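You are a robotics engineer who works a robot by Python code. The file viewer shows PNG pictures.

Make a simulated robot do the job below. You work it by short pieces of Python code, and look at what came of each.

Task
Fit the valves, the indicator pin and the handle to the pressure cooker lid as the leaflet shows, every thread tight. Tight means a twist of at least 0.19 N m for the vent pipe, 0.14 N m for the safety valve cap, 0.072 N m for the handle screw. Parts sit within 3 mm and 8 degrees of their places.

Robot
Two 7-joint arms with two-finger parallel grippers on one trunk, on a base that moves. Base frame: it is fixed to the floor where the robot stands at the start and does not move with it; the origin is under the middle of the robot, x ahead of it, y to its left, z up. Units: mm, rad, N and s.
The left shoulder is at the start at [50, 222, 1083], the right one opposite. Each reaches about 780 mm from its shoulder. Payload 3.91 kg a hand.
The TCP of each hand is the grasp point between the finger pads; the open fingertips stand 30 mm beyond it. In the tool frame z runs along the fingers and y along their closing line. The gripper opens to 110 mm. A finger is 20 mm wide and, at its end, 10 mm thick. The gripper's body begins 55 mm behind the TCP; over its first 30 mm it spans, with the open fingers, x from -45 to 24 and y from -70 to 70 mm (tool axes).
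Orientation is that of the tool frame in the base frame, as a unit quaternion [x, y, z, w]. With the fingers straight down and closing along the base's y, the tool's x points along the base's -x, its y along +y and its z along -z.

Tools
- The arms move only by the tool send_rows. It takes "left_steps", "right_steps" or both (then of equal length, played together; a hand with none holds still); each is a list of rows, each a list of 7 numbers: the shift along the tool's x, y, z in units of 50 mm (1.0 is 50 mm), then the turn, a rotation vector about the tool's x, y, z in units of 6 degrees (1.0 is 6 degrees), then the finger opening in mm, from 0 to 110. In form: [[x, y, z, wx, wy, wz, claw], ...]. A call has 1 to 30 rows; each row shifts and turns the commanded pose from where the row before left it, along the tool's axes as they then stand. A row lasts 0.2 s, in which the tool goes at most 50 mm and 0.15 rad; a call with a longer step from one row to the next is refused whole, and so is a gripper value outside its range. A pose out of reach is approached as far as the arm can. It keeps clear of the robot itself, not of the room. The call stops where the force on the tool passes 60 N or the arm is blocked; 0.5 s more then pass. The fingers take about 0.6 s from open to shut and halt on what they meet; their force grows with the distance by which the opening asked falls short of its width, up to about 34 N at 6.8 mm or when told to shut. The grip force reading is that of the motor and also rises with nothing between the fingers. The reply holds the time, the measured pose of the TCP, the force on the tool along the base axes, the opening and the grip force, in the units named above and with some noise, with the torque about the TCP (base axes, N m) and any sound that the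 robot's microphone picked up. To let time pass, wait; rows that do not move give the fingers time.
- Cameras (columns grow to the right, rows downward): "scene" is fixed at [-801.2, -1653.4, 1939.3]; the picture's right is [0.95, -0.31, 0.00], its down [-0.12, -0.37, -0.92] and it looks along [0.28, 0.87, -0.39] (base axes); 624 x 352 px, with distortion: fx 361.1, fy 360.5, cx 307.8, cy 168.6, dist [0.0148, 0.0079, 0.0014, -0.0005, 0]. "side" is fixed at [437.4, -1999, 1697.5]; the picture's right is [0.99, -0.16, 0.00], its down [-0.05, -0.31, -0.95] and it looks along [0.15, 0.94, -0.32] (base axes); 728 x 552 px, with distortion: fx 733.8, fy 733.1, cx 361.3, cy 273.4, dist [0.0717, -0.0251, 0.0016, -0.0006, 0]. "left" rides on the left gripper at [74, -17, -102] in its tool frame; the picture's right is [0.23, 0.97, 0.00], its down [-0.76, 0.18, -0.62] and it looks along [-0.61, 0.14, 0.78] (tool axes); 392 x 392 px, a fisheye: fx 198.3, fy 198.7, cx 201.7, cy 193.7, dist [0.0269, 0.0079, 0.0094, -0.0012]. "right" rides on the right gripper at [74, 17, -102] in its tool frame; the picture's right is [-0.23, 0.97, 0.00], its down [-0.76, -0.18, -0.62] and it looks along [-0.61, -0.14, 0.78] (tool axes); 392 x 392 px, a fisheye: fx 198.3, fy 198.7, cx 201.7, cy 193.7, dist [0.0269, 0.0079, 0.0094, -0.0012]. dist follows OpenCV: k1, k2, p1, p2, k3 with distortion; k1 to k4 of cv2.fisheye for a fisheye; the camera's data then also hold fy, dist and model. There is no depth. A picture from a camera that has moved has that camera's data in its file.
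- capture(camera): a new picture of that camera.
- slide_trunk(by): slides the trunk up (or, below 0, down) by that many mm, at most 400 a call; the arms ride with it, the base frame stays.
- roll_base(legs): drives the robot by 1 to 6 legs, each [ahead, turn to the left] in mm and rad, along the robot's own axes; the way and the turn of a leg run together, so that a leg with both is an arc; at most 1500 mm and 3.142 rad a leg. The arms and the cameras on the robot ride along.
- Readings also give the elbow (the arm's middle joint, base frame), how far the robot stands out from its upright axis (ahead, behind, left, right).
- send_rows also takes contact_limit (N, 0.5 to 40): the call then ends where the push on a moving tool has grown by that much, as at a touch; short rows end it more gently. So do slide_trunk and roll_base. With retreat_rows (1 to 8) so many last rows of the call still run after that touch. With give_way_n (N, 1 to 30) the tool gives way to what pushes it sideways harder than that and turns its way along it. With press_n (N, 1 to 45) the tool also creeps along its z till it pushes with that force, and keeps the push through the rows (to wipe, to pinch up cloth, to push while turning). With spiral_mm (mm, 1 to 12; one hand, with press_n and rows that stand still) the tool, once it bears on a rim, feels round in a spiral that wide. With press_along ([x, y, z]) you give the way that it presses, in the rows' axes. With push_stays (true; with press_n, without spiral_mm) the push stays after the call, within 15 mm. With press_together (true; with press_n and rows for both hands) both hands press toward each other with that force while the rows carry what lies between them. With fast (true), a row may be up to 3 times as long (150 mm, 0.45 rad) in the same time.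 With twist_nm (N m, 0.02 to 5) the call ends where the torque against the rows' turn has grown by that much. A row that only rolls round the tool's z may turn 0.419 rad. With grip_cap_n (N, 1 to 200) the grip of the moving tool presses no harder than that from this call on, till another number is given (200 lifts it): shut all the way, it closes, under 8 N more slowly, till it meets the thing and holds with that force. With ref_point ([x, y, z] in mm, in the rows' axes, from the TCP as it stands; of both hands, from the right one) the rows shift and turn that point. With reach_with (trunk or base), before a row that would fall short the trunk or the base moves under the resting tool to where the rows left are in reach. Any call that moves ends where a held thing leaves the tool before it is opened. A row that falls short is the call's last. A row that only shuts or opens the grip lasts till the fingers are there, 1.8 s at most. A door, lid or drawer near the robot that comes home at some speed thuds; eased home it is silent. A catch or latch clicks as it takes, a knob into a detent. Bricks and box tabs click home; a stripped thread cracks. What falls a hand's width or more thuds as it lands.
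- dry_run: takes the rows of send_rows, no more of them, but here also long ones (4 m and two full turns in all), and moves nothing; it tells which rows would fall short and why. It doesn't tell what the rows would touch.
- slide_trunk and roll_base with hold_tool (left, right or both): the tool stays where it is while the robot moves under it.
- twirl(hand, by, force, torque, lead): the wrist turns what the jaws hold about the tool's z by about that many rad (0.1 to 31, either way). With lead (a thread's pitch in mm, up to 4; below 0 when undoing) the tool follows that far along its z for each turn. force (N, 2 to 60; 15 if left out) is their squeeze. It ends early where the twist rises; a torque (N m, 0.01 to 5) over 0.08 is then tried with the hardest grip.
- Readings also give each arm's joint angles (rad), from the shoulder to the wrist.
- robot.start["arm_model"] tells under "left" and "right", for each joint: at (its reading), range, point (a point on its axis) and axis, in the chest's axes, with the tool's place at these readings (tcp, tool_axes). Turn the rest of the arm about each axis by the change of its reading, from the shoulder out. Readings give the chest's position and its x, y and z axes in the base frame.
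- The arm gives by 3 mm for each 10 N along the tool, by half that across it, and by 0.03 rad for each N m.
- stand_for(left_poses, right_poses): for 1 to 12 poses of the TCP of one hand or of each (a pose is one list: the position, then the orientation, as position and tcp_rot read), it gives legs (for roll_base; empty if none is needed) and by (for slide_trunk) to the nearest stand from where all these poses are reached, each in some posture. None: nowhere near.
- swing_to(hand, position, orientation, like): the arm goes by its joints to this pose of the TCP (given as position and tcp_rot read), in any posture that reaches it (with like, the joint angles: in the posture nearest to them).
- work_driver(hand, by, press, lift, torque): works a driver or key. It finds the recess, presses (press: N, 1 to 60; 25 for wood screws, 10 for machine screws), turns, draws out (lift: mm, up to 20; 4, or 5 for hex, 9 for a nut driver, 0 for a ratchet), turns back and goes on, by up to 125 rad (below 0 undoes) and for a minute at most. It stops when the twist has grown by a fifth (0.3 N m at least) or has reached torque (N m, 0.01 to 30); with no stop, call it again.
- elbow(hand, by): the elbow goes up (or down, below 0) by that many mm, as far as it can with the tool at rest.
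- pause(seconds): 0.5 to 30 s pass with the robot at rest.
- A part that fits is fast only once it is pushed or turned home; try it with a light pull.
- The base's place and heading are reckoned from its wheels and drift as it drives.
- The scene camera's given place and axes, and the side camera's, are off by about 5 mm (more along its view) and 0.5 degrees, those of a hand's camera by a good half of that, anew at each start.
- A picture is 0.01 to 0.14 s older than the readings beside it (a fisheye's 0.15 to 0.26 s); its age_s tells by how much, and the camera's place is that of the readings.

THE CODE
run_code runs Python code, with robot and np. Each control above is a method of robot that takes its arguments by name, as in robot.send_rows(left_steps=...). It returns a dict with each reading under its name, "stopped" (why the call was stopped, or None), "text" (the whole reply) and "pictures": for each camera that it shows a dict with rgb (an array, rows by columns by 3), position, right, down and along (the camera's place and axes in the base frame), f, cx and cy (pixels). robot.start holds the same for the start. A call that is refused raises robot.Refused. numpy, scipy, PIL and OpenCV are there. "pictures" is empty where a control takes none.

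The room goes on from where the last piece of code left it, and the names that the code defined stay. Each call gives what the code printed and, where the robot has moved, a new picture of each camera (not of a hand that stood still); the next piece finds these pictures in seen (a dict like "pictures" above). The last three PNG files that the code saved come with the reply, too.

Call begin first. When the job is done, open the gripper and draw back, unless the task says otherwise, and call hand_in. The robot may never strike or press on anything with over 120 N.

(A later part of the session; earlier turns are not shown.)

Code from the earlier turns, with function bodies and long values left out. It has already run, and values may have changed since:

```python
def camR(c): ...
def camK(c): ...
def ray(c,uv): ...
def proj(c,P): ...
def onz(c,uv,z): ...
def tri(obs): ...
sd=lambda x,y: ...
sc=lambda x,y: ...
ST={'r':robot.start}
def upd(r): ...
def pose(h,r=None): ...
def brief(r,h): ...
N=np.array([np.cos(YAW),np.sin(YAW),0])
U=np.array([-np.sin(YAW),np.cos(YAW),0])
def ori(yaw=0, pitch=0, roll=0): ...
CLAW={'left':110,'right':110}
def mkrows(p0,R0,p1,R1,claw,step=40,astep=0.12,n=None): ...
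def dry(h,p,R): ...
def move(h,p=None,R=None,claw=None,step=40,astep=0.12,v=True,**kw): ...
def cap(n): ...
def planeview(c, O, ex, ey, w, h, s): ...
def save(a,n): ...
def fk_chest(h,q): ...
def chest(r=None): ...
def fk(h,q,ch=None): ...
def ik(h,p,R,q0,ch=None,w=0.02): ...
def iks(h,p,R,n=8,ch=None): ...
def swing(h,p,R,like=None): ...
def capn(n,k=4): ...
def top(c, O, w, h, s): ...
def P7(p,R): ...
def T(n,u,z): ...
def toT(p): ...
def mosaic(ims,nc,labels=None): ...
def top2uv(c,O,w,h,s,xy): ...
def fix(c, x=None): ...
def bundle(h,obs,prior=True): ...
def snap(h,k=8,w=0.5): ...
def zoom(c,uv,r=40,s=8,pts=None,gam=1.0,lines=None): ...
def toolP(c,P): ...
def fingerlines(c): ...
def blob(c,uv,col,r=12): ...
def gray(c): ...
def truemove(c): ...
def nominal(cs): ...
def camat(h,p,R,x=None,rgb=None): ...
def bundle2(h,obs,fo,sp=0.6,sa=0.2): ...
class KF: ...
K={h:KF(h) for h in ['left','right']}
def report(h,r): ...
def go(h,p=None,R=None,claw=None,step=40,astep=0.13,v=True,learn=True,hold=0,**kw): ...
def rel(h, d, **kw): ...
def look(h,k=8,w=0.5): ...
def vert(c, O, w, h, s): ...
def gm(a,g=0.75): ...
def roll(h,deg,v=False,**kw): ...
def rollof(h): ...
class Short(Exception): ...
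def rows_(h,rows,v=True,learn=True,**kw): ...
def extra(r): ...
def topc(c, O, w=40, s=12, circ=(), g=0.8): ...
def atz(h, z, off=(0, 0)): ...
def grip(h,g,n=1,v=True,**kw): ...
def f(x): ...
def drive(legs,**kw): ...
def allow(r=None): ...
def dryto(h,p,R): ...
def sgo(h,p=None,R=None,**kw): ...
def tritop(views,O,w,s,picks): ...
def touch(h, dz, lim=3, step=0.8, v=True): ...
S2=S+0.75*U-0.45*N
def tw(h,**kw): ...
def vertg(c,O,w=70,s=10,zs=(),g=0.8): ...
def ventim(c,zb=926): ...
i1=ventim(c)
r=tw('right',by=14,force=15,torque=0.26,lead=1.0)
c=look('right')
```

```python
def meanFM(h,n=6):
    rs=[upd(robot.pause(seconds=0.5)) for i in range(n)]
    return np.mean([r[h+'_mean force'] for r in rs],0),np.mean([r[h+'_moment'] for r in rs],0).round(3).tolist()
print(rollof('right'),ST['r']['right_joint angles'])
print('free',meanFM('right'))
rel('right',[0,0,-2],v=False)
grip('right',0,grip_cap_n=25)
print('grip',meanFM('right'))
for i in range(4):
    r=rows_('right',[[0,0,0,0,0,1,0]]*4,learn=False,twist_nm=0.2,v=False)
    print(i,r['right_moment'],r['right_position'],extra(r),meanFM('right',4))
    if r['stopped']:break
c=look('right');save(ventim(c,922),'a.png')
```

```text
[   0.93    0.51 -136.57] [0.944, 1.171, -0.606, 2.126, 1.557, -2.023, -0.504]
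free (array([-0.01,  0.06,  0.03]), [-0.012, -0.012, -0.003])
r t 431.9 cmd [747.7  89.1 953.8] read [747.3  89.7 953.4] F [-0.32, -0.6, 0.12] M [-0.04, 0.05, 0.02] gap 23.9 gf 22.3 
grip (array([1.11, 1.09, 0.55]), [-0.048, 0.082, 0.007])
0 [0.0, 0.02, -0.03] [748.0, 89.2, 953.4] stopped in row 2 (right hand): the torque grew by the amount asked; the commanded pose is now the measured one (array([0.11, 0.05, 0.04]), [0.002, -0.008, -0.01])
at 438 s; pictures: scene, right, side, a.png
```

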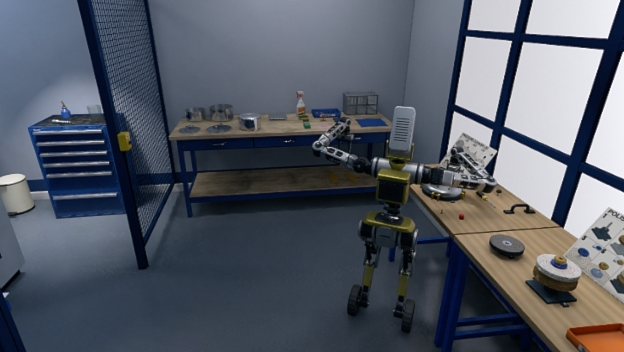

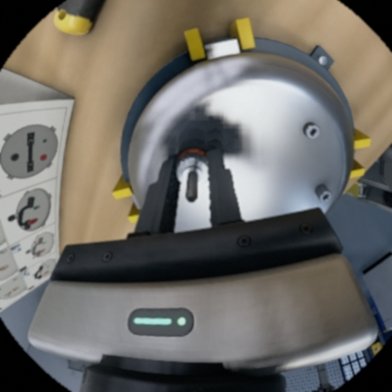

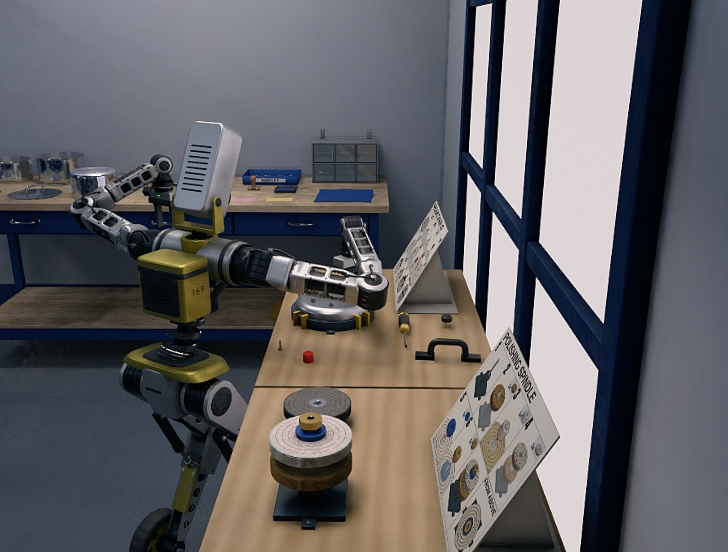

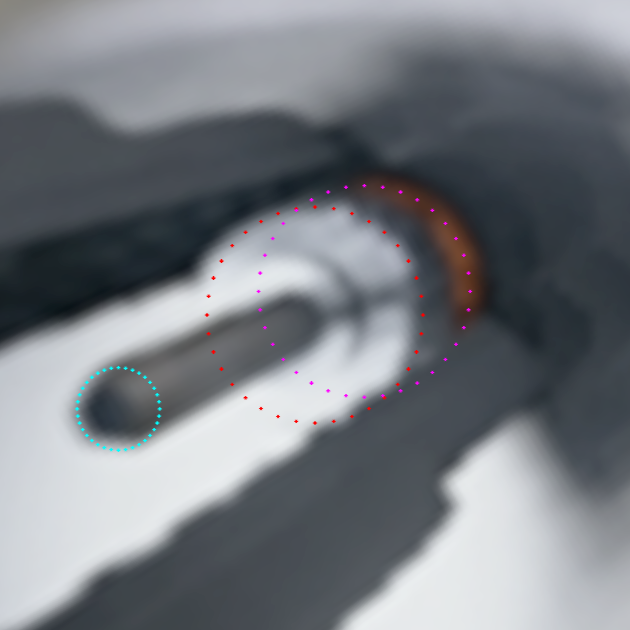

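```python
def yawof(h):
    R=pose(h)[1];x=-R.apply([1,0,0]);return np.degrees(np.arctan2(x@U,x@N))
def steptight(h,target,deg=0.5,nmax=20,k=3):
    for i in range(nmax):
        r=rows_(h,[[0,0,0,0,0,deg/6,CLAW[h]]],learn=False,v=False)
        m0=r[h+'_moment'][2];F,M=meanFM(h,k)
        print(i,'yaw %.1f'%yawof(h),'first',m0,'M',M,'F',F,'gap',ST['r'][h+'_finger_gap'],extra(r))
        if M[2]>=target or r['stopped']:break
steptight('right',0.25,nmax=14)
```

```text
0 yaw 133.3 first 0.17 M [-0.003, -0.007, 0.087] F [ 0.09  0.09 -0.02] gap 23.7 
1 yaw 132.8 first 0.24 M [0.003, 0.0, 0.14] F [ 0.25 -0.09 -0.04] gap 23.7 
2 yaw 132.3 first 0.21 M [0.003, -0.01, 0.103] F [ 0.08 -0.02  0.16] gap 23.7 
3 yaw 131.7 first 0.23 M [-0.01, -0.007, 0.1] F [ 0.24  0.02 -0.03] gap 23.7 
4 yaw 131.3 first 0.24 M [0.003, 0.017, 0.137] F [ 0.19  0.09 -0.02] gap 23.7 
5 yaw 131.0 first 0.21 M [0.003, -0.003, 0.09] F [-0.1   0.14  0.05] gap 23.7 
6 yaw 130.2 first 0.22 M [-0.023, 0.033, 0.127] F [ 0.38 -0.2   2.07] gap 23.7 
7 yaw 129.9 first 0.2 M [-0.02, 0.003, 0.107] F [ 0.25 -0.57  2.57] gap 23.7 
8 yaw 129.5 first 0.23 M [-0.017, 0.033, 0.153] F [ 0.08 -0.19  2.8 ] gap 23.7 
9 yaw 128.7 first 0.21 M [-0.03, 0.0, 0.137] F [ 0.32 -0.07  2.46] gap 23.7 
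10 yaw 128.3 first 0.22 M [-0.007, 0.013, 0.13] F [ 0.52 -0.17  2.84] gap 23.7 
11 yaw 127.9 first 0.22 M [-0.023, 0.02, 0.123] F [ 0.36 -0.08  2.68] gap 23.7 
12 yaw 127.3 first 0.25 M [-0.003, -0.003, 0.113] F [0.46 0.07 0.44] gap 23.7 
13 yaw 126.9 first 0.25 M [0.003, 0.007, 0.143] F [ 0.28  0.24 -0.06] gap 23.7
at 465 s; pictures: scene, right, side
```

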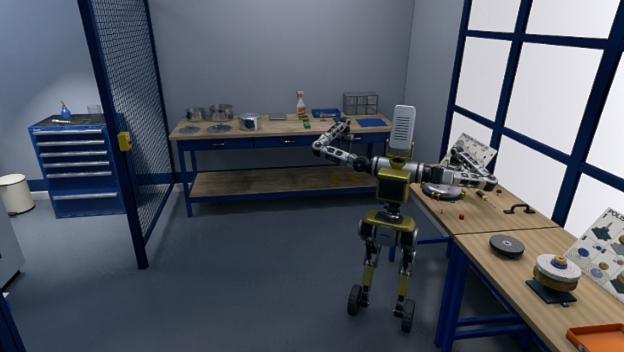

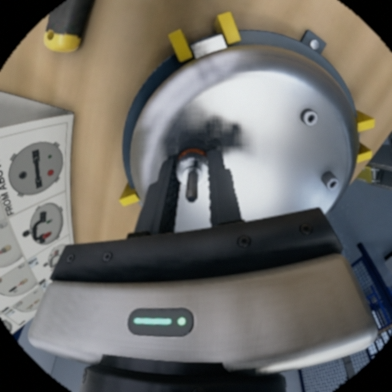

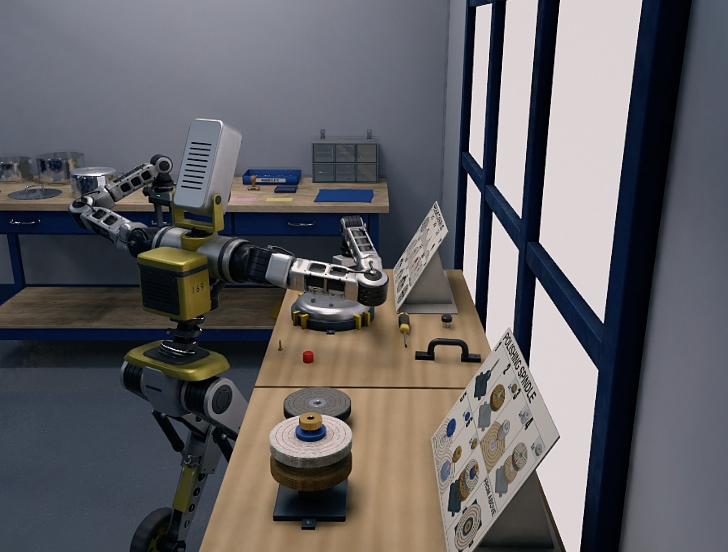

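```python
grip('right',42,v=False)
rel('right',[0,0,60],step=15,v=False)
sgo('right',T(300,400,1030),ori(80),v=False)
sgo('right',T(480,370,985),ori(70),claw=60,v=False);report('right',ST['r']);print(ST['r']['right_elbow'],ST['r']['right_joint angles'])
WV=[look('right')]
WP=T(514,398,890)
save(top(WV[0],WP,200,200,4),'a.png')
```

```text
r t 470.1 cmd [979.52 -60.48 985.87] read [980.5 -60.7 986.4] F [-0.4, 0.0, 1.0] M [0.02, 0.02, 0.01] gap 59.6 gf 0.1 
[754.5, -209.8, 1081.8] [1.304, 1.367, -0.911, 1.208, 1.367, -1.925, -0.4]
at 471 s; pictures: scene, right, side, a.png
```

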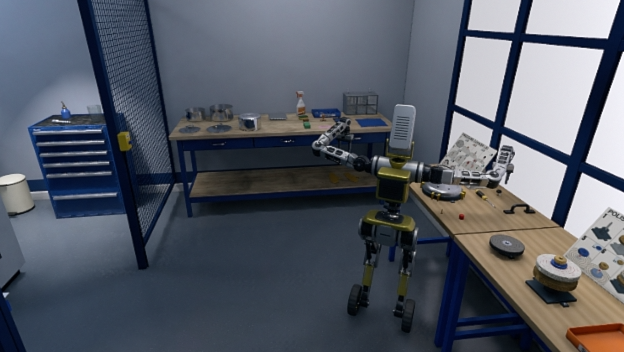

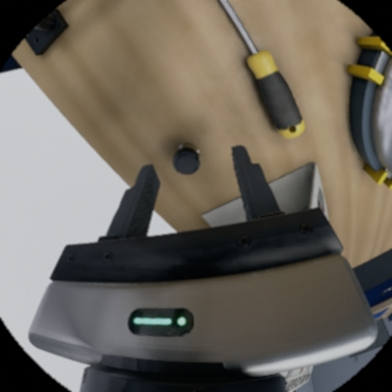

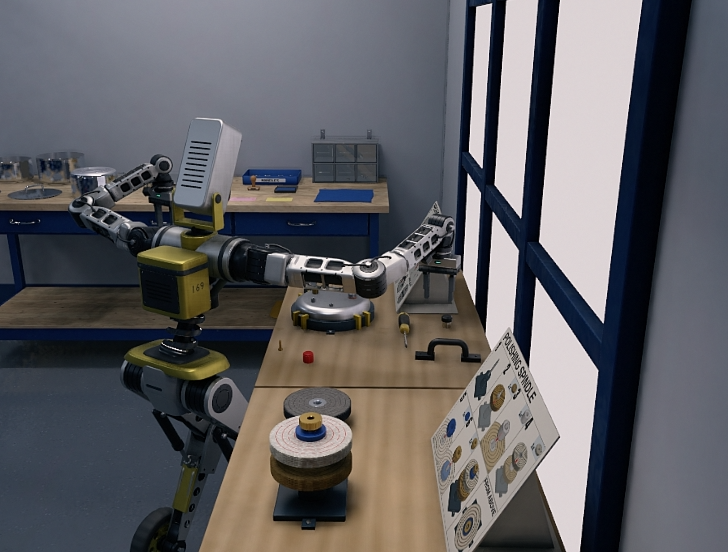

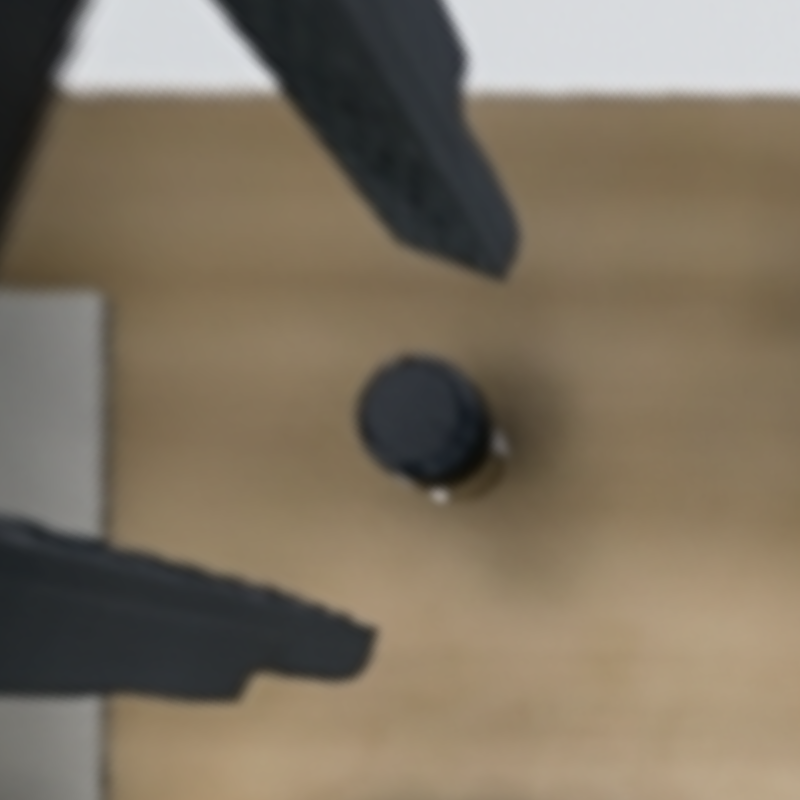

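```python
WP=T(510,394,890)
for p,R in [(T(508,390,950),ori(90)),(T(515,375,950),ori(20)),(T(500,380,950),ori(140)),(T(510,385,965),ori(90,35))]:
    if np.degrees((K['right'].R.inv()*R).magnitude())>100: sgo('right',p,ori(80),v=False)
    sgo('right',p,R,claw=60,v=False);report('right',ST['r']);WV.append(look('right'))
save(mosaic([gm(top(c,WP,60,60,7),.6) for c in WV]+[gm(vert(WV[-1],WP+[0,0,-12],60,60,7),.6)],3,range(6)),'a.png')
```

```text
r t 471.6 cmd [1009.32  -45.9   949.9 ] read [1008.7  -45.4  949.8] F [-0.9, 0.0, 0.7] M [-0.03, 0.0, -0.01] gap 59.6 gf 0.0 
r t 474.4 cmd [1013.79  -62.14  950.01] read [1013.7  -61.9  950. ] F [-0.1, -1.0, 0.2] M [0.03, 0.03, 0.02] gap 59.6 gf 0.0 
r t 479.4 cmd [999.96 -54.64 949.99] read [998.4 -55.7 949.3] F [0.0, 0.8, 0.3] M [0.03, 0.02, -0.01] gap 59.6 gf 0.2 
r t 482.1 cmd [1010.97  -51.3   965.4 ] read [1011.6  -50.8  966.3] F [0.4, 1.3, 0.4] M [0.01, -0.02, -0.02] gap 59.6 gf 0.0
at 483 s; pictures: scene, right, side, a.png
```

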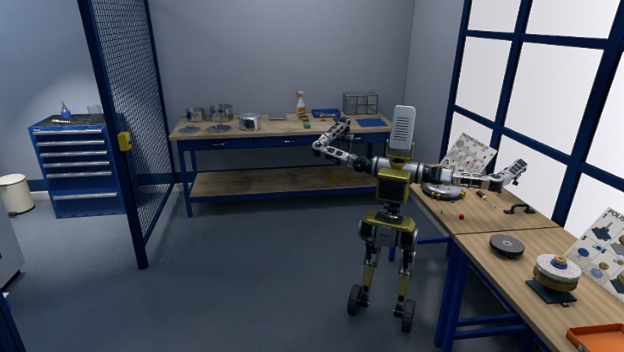

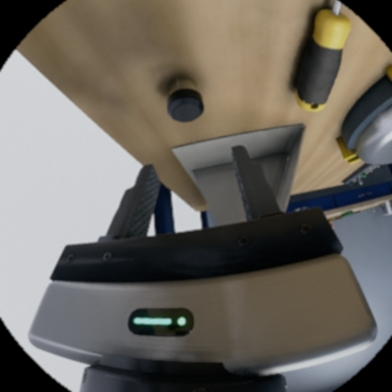

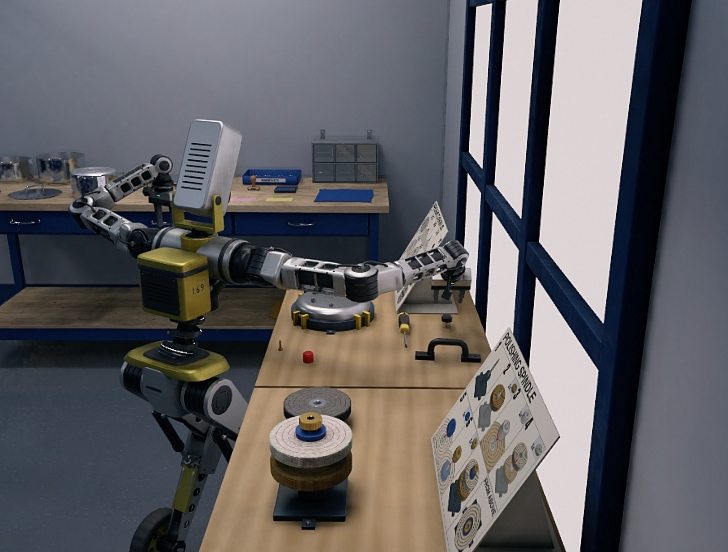

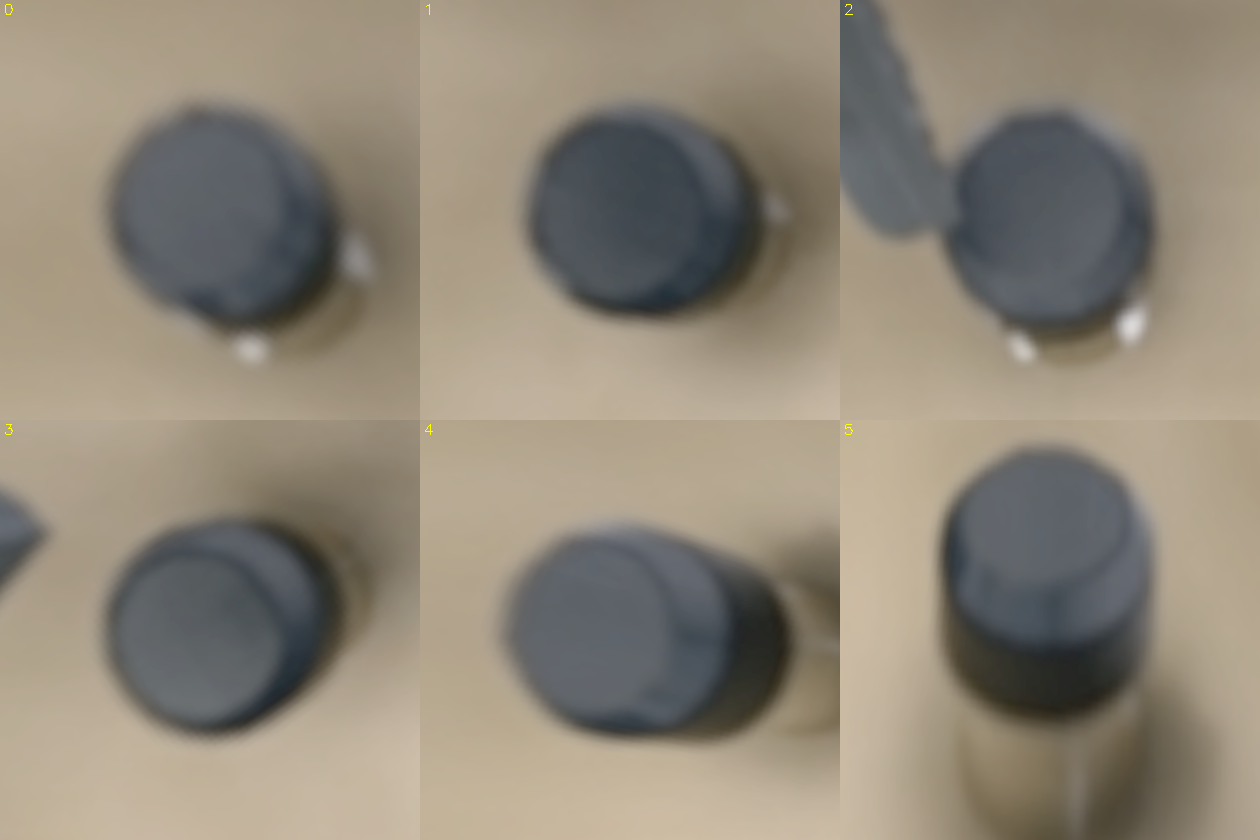

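```python
WT=tritop(WV,WP,60,7,{0:(200,197),1:(198,205),2:(200,197),3:(198,218),4:(172,207)})
sgo('right',np.r_[WT[:2],950],ori(90),claw=46,v=False)
sgo('right',np.r_[WT[:2],928],ori(90),step=10)
c=look('right')
def wim(c,zt): return topc(c,atz('right',zt),60,10,[(atz('right',zt),11.8),(atz('right',zt-4.5),14.7),(atz('right',zt-14),14.7)],g=.6)
save(wim(c,WT[2]),'a.png')
```

```text
[1012.05  -42.73  894.32] [509.77 393.9  894.32] [[0.4, 0.1], [0.3, 0.3], [-0.9, -0.1], [-0.4, 0.3], [-0.5, -0.3]]
r t 485.3 cmd [1011.88  -42.63  927.82] read [1011.3  -42.3  927.2] F [-0.5, 0.5, 0.0] M [0.01, -0.01, -0.03] gap 45.7 gf 0.0
at 486 s; pictures: scene, right, side, a.png
```

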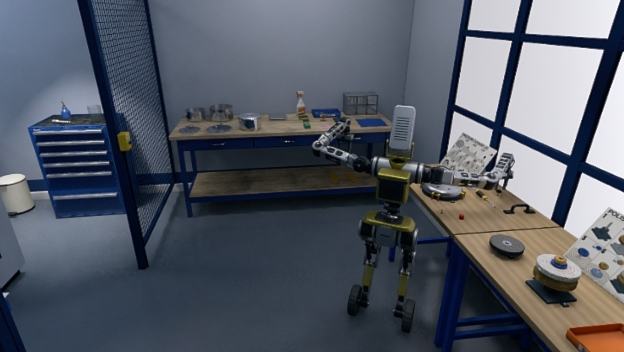

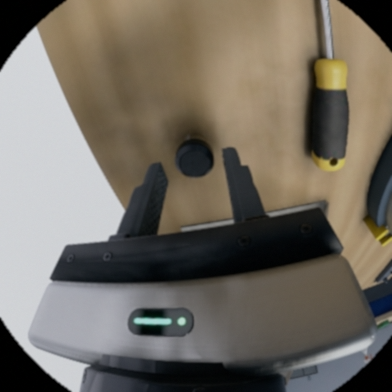

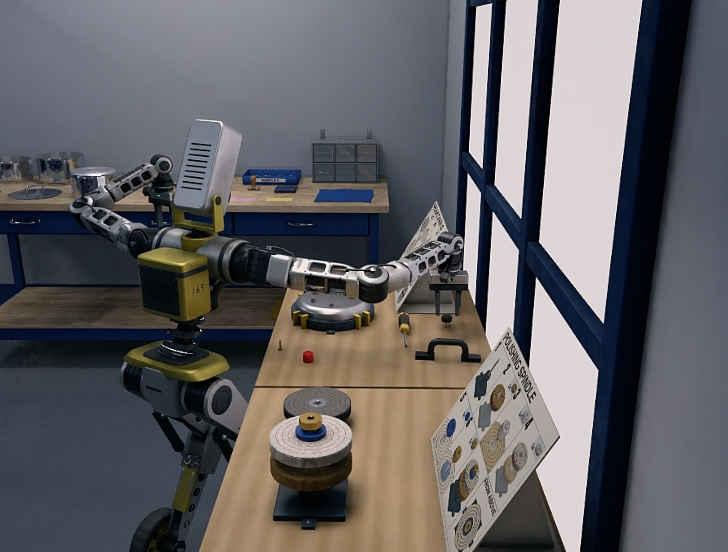

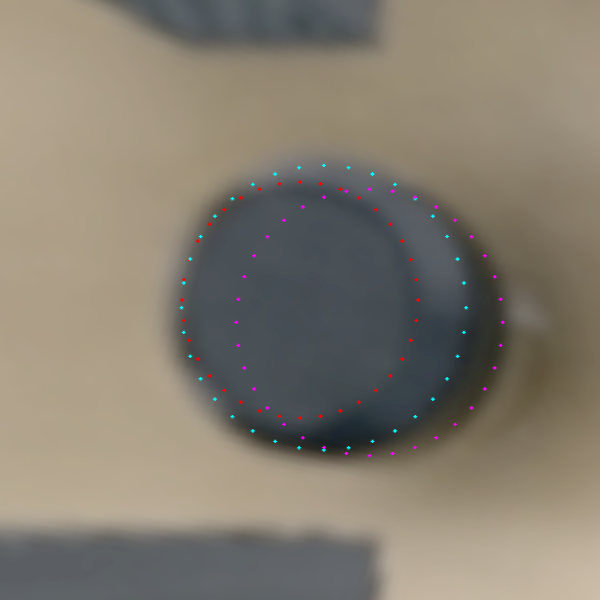

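```python
rel('right',[0,0,902-K['right'].p[2]],step=6,contact_limit=4)
zg=K['right'].p[2]
grip('right',0,grip_cap_n=15)
rel('right',[0,0,15],step=5,v=False);rel('right',[0,0,90],v=False)
c=look('right');report('right',ST['r']);i0=wim(c,K['right'].p[2]-(zg-WT[2]))
# weight bottom is 42 below the TCP
PT=np.r_[S2[:2]-0.6*N[:2],961.5]
sgo('right',T(400,400,1040),ori(70),v=False)
sgo('right',np.r_[(PT+26*N)[:2],1030],ori(10),v=False)
sgo('right',np.r_[(PT+26*N)[:2],1010],ori(10));ca=look('right')
sgo('right',np.r_[(PT+26*U)[:2],1010],ori(100));cb=look('right')
save(mosaic([i0]+[topc(c,PT,40,15,[(PT,2.2),(PT-[0,0,29.4],12)]) for c in [ca,cb]],3),'a.png')
```

```text
r t 487.3 cmd [1011.88  -42.63  902.  ] read [1012.2  -42.8  902.1] F [-0.2, 0.2, -0.1] M [-0.02, 0.0, 0.0] gap 45.7 gf 0.1 
r t 488.6 cmd [1011.88  -42.63  902.  ] read [1012.2  -42.8  902.1] F [-0.18, 0.07, -0.01] M [0.01, -0.03, 0.01] gap 31.2 gf 13.3 
r t 491.1 cmd [1011.88  -42.63 1007.  ] read [1012.7  -42.6 1007.3] F [0.17, 0.04, -0.94] M [0.01, 0.0, -0.03] gap 30.7 gf 13.3 
r t 495.2 cmd [ 774.09   84.79 1010.25] read [ 773.5   85.6 1010.8] F [0.4, -0.4, -0.6] M [-0.01, 0.01, 0.02] gap 30.7 gf 13.6 
r t 498.6 cmd [ 753.62  115.21 1009.69] read [ 754.1  116.3 1009. ] F [0.1, 0.2, -1.1] M [-0.03, 0.0, -0.01] gap 30.7 gf 13.3
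at 499 s; pictures: scene, right, side, a.png
```

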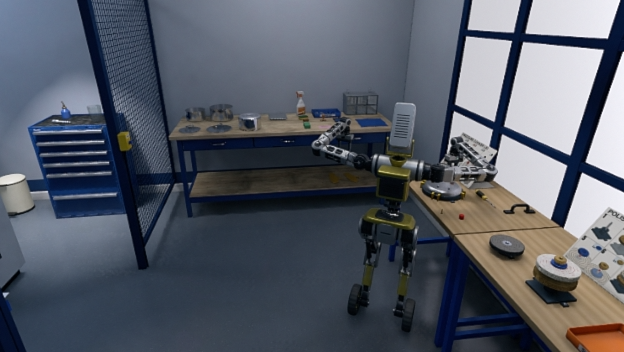

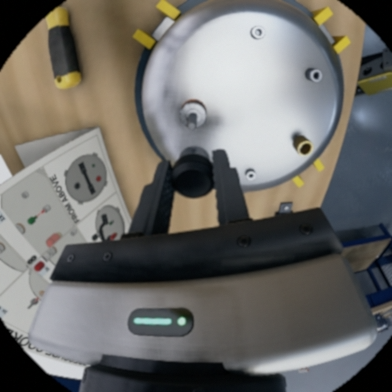

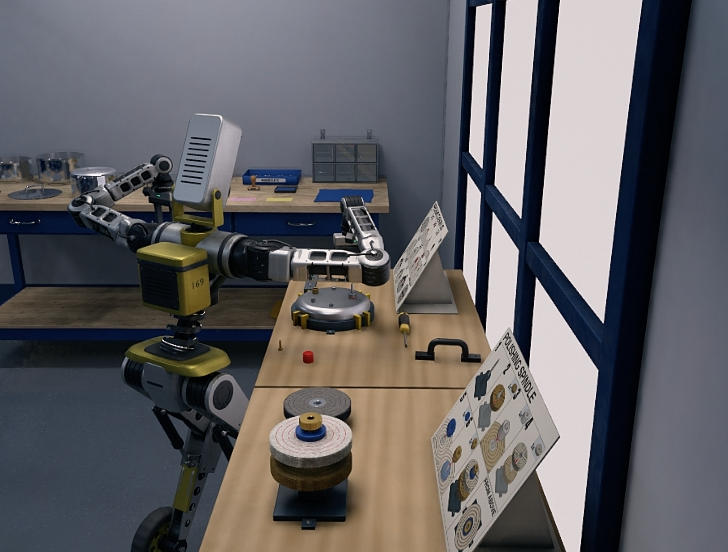

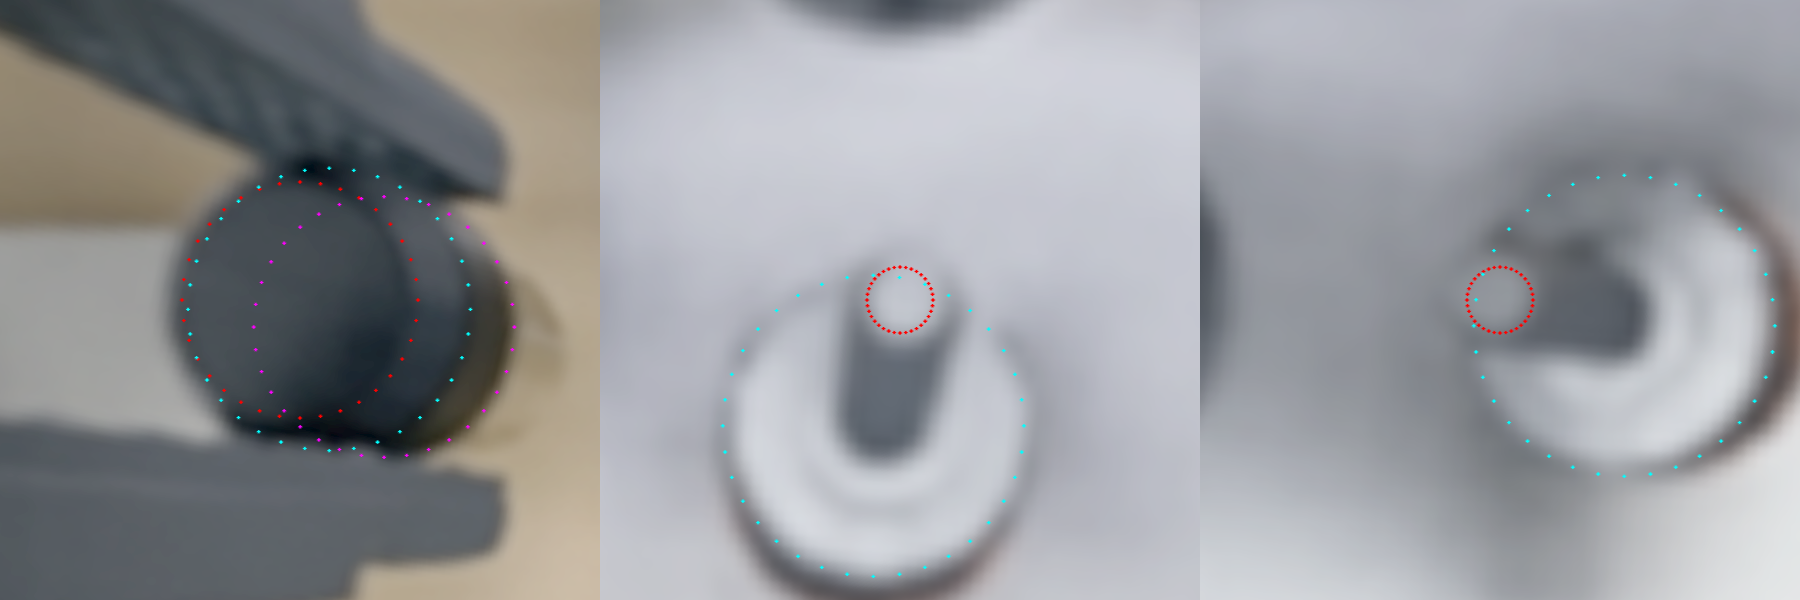

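```python
go('right',np.r_[(PT-0.3*U+0.2*N)[:2],1010],learn=False)
r=touch('right',24,3.5,step=1)
if not r['stopped']: r=touch('right',18,3.5,step=1)
c=look('right');report('right',ST['r'])
save(zoom(c,(195,160),50,7,gam=.7),'a.png')
```

```text
r t 499.8 cmd [ 748.85   88.77 1010.  ] read [ 747.5   88.2 1011.3] F [0.5, -0.3, -0.8] M [-0.02, -0.02, 0.02] gap 30.7 gf 12.9 
r t 505.0 cmd [748.85  88.77 986.  ] read [748.5  88.7 988.3] F [-1.6, 0.4, -0.6] M [-0.01, -0.03, 0.0] gap 30.7 gf 12.4 
r t 506.3 cmd [748.6  88.8 986. ] read [748.6  88.8 986. ] F [0.1, -0.6, -0.7] M [-0.01, 0.03, 0.0] gap 30.7 gf 12.9 stopped in row 4 (right hand): the force on the tool changed by as much as was asked; the commanded pose now lies on the row's line, as far along as the tool got
r t 506.8 cmd [748.85  88.77 986.  ] read [748.6  88.8 986. ] F [0.14, -0.19, 0.58] M [0.0, 0.01, 0.01] gap 30.7 gf 13.3
at 507 s; pictures: scene, right, side, a.png
```

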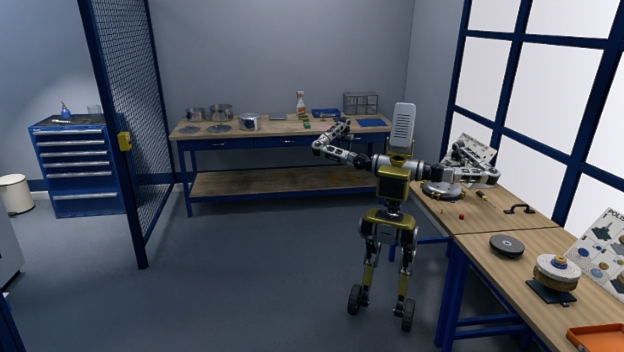

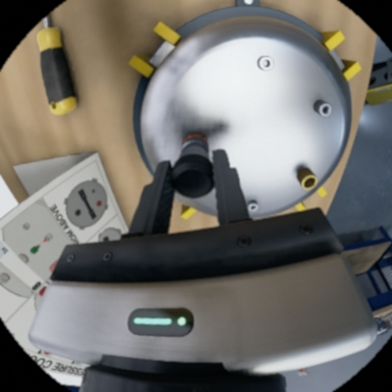

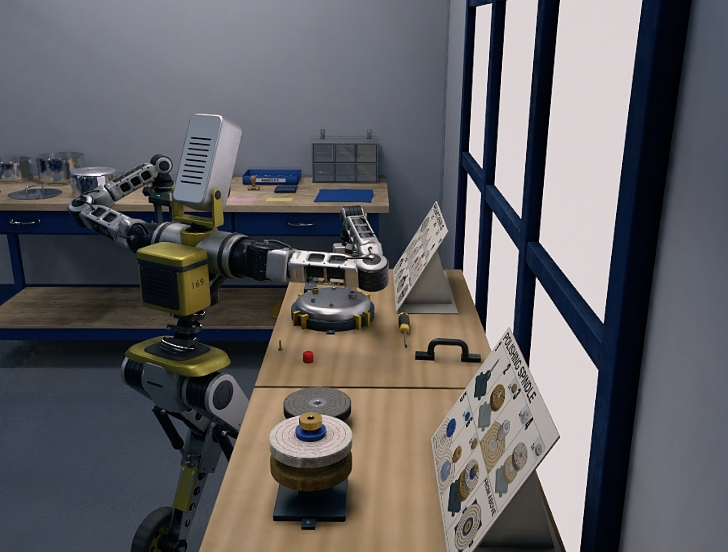

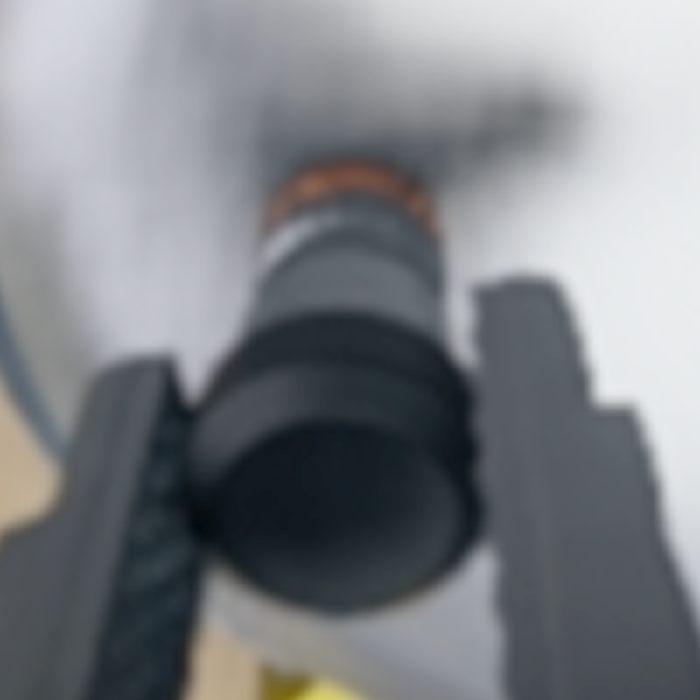

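```python
r=rows_('right',[[0,0,0,0,0,0,0]]*8,press_n=8)
r=rows_('right',[[0,0,0,0,0,0,0]]*3,press_n=1)
grip('right',46)
rel('right',[0,0,35],step=8,v=False)
sgo('right',np.r_[(S2+20*U)[:2],1022],ori(90,45),v=False);c1=look('right',12)
save(vertg(c1,np.r_[PT[:2],948],80,9,zs=[(919,12.75),(932,12),(944,12.5),(978.3,11.8)]),'a.png')
```

```text
r t 508.6 cmd [748.5  88.8 986. ] read [748.5  88.8 986. ] F [0.35, -0.48, 6.32] M [-0.02, -0.01, 0.0] gap 30.7 gf 12.9 
r t 509.4 cmd [748.5  88.8 986. ] read [748.5  88.8 986. ] F [0.36, -0.37, 2.63] M [0.03, -0.03, -0.03] gap 30.7 gf 12.5 
r t 510.0 cmd [748.5  88.8 986. ] read [748.5  88.8 986.1] F [0.21, -0.47, 0.23] M [0.0, -0.01, 0.01] gap 46.0 gf 0.1
at 514 s; pictures: scene, right, side, a.png
```

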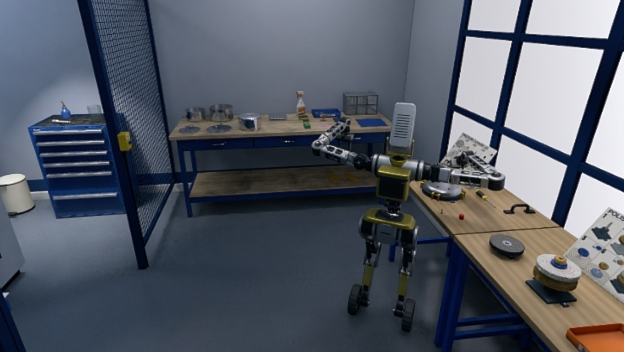

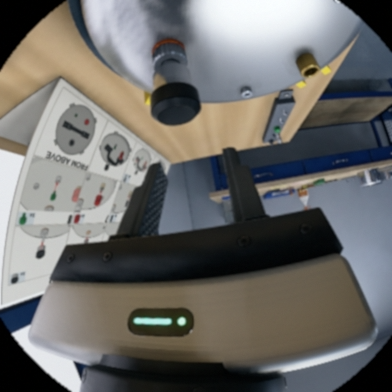

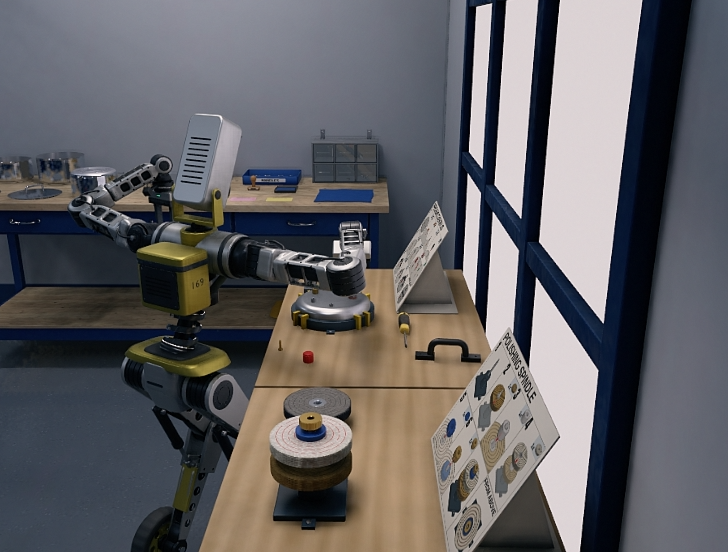

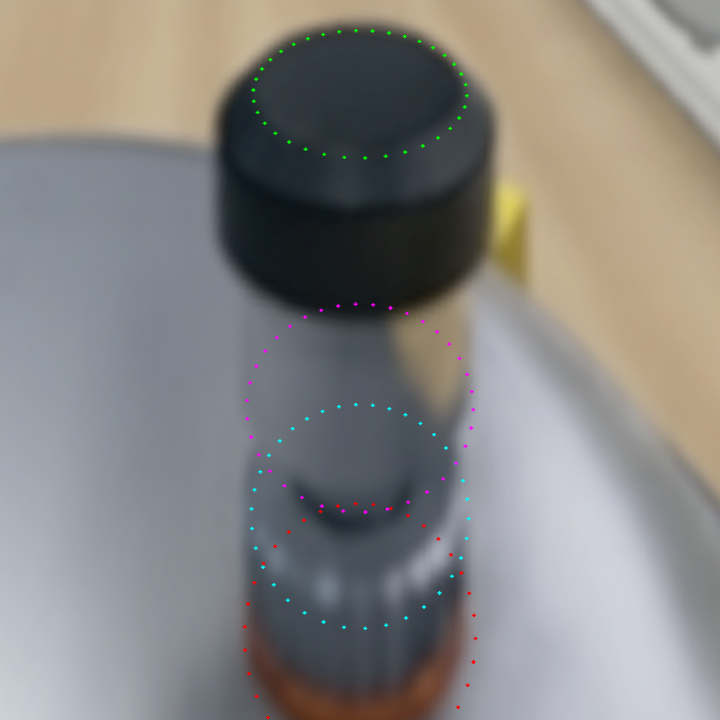

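```python
sgo('right',T(230,440,1065),ori(70,10),v=False)
drive([[0,-1.042]])
print(toT(K['right'].p),toT(K['left'].p),rollof('right'),ST['r']['right_joint angles'])
PO=T(42,211,875)
sgo('right',T(90,180,1000),ori(20),claw=40,v=False)
sgo('right',T(60,211,960),ori(20),v=False);print(ST['r']['right_joint angles'],ST['r']['right_elbow'])
QV=[look('right')]
save(top(QV[0],T(70,190,870),200,200,4),'a.png')
```

```text
base [279.9, 28.1, -0.191] [-223.24  332.51    0.  ] -0.6302535746439061 
[  96.29   -5.75 1065.6 ] [  96.41  742.05 1076.  ] [ -0.79 -10.08  -9.6 ] [1.491, 1.407, -0.84, 2.159, 1.84, -1.967, 0.627]
[1.651, 0.719, -1.361, 2.344, 1.796, -1.716, 1.297] [487.0, -420.9, 1105.1]
at 522 s; pictures: scene, right, left, side, a.png
```

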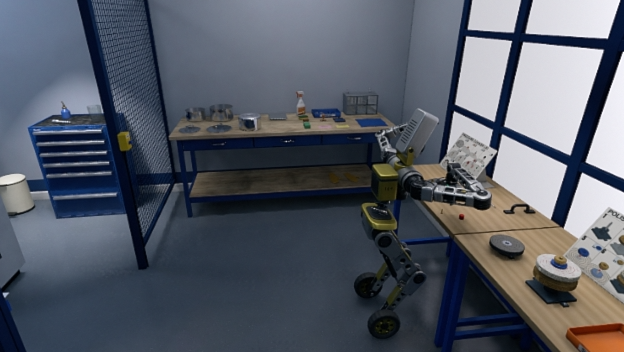

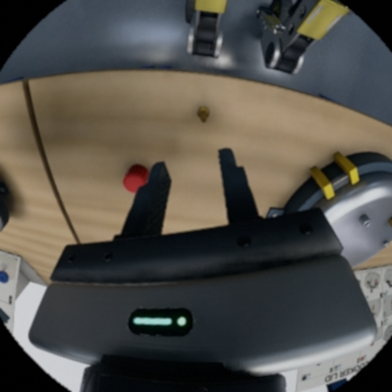

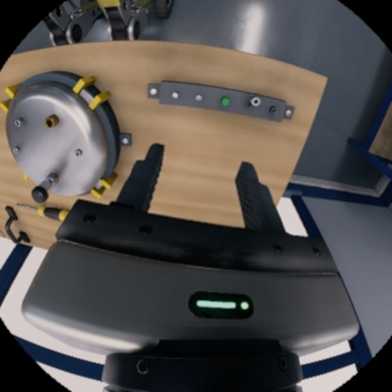

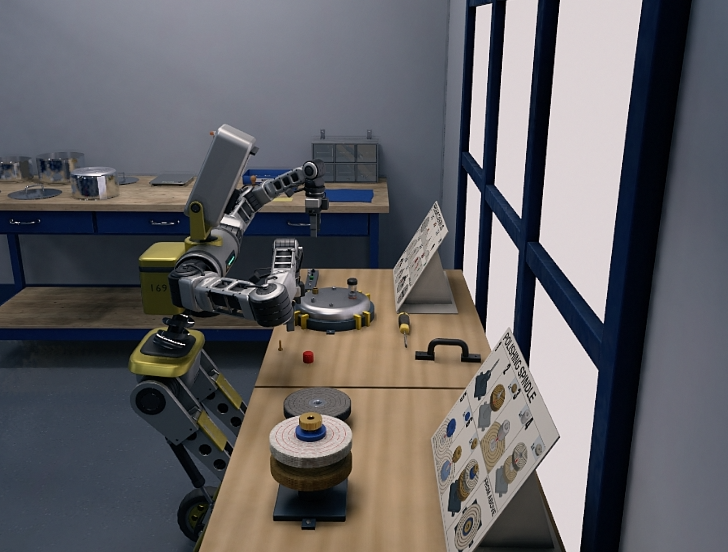

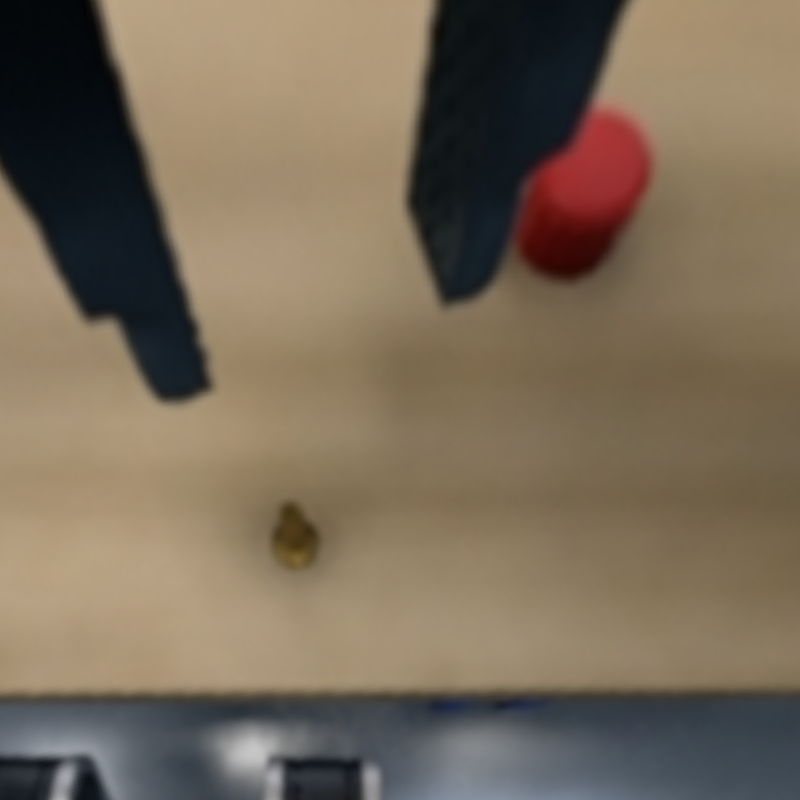

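```python
PO=T(35.5,216,863)
for p,R in [(T(36,216,935),ori(20)),(T(36,216,935),ori(90)),(T(36,216,935),ori(150)),(T(36,216,935),ori(90)),(T(40,240,945),ori(90,40))]:
    sgo('right',p,R,claw=40,v=False);report('right',ST['r']);QV.append(look('right'))
save(mosaic([gm(top(c,PO+[0,0,10],50,50,8.4),.7) for c in QV[:5]]+[gm(vert(QV[-1],PO+[0,0,10],50,50,8.4),.7)],3,range(6)),'a.png')
```

```text
r t 522.4 cmd [ 514.29 -133.43  934.81] read [ 514.7 -134.5  934.6] F [-0.9, 0.3, -0.4] M [0.0, 0.0, -0.02] gap 40.2 gf 0.0 
r t 525.2 cmd [ 514.6  -132.48  934.74] read [ 515.7 -131.4  934. ] F [0.0, 0.0, 0.2] M [0.0, -0.01, -0.02] gap 40.2 gf 0.0 
r t 527.8 cmd [ 514.06 -132.87  934.5 ] read [ 514.1 -132.6  933.1] F [-0.1, 0.3, -1.2] M [0.01, 0.0, 0.0] gap 40.2 gf 0.1 
r t 530.4 cmd [ 514.3  -133.14  935.26] read [ 514.9 -133.8  936. ] F [-1.1, -1.4, 0.2] M [-0.02, -0.01, 0.0] gap 40.2 gf 0.0 
right hand would fall short: row 4, 5 (row 4: joint 4 at its end (1 is at the shoulder); short by 5.0 mm and 0.14 rad; the last pose is in reach with the trunk moved by -50.0 mm; with reach_with the robot looks for a place from which the rows are in reach)
Traceback (most recent call last):
  File "code57", line 4, in <module>
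    sgo('right',p,R,claw=40,v=False);report('right',ST['r']);QV.append(look('right'))
    ~~~^^^^^^^^^^^^^^^^^^^^^^^^^^^^^
  File "code34", line 13, in sgo
    if not dryto(h,p,R):raise Short()
                        ^^^^^^^^^^^^^
Short
at 531 s; pictures: scene, right, side
```

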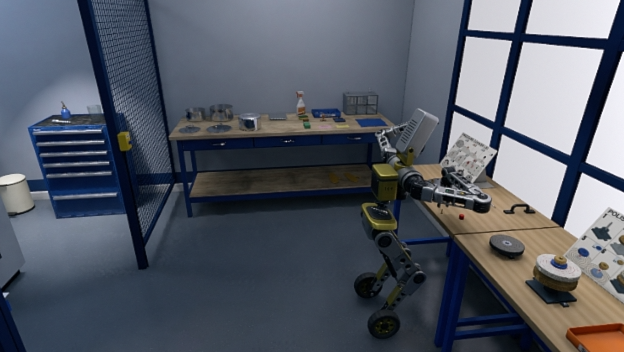

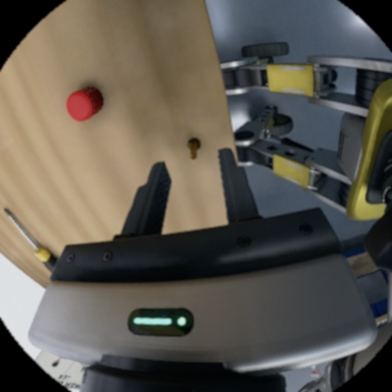

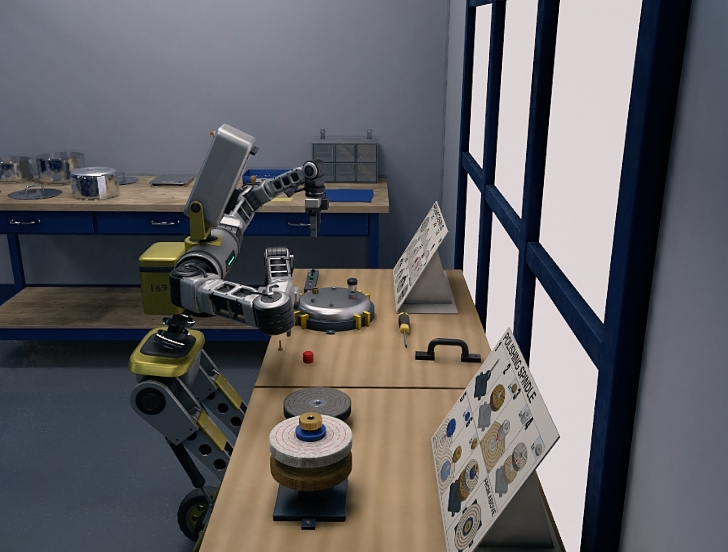

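```python
sgo('right',T(36,216,935),ori(20),v=False)
sgo('right',T(36,216,921),ori(20),claw=30,v=False);QV.append(look('right',16))
save(mosaic([gm(top(c,PO+[0,0,10],50,50,8.4),.7) for c in QV[1:]]+[gm(vert(QV[-1],PO+[0,0,10],50,50,8.4),.7)],3,range(1,7)),'a.png')
```

```text
at 534 s; pictures: scene, right, side, a.png
```

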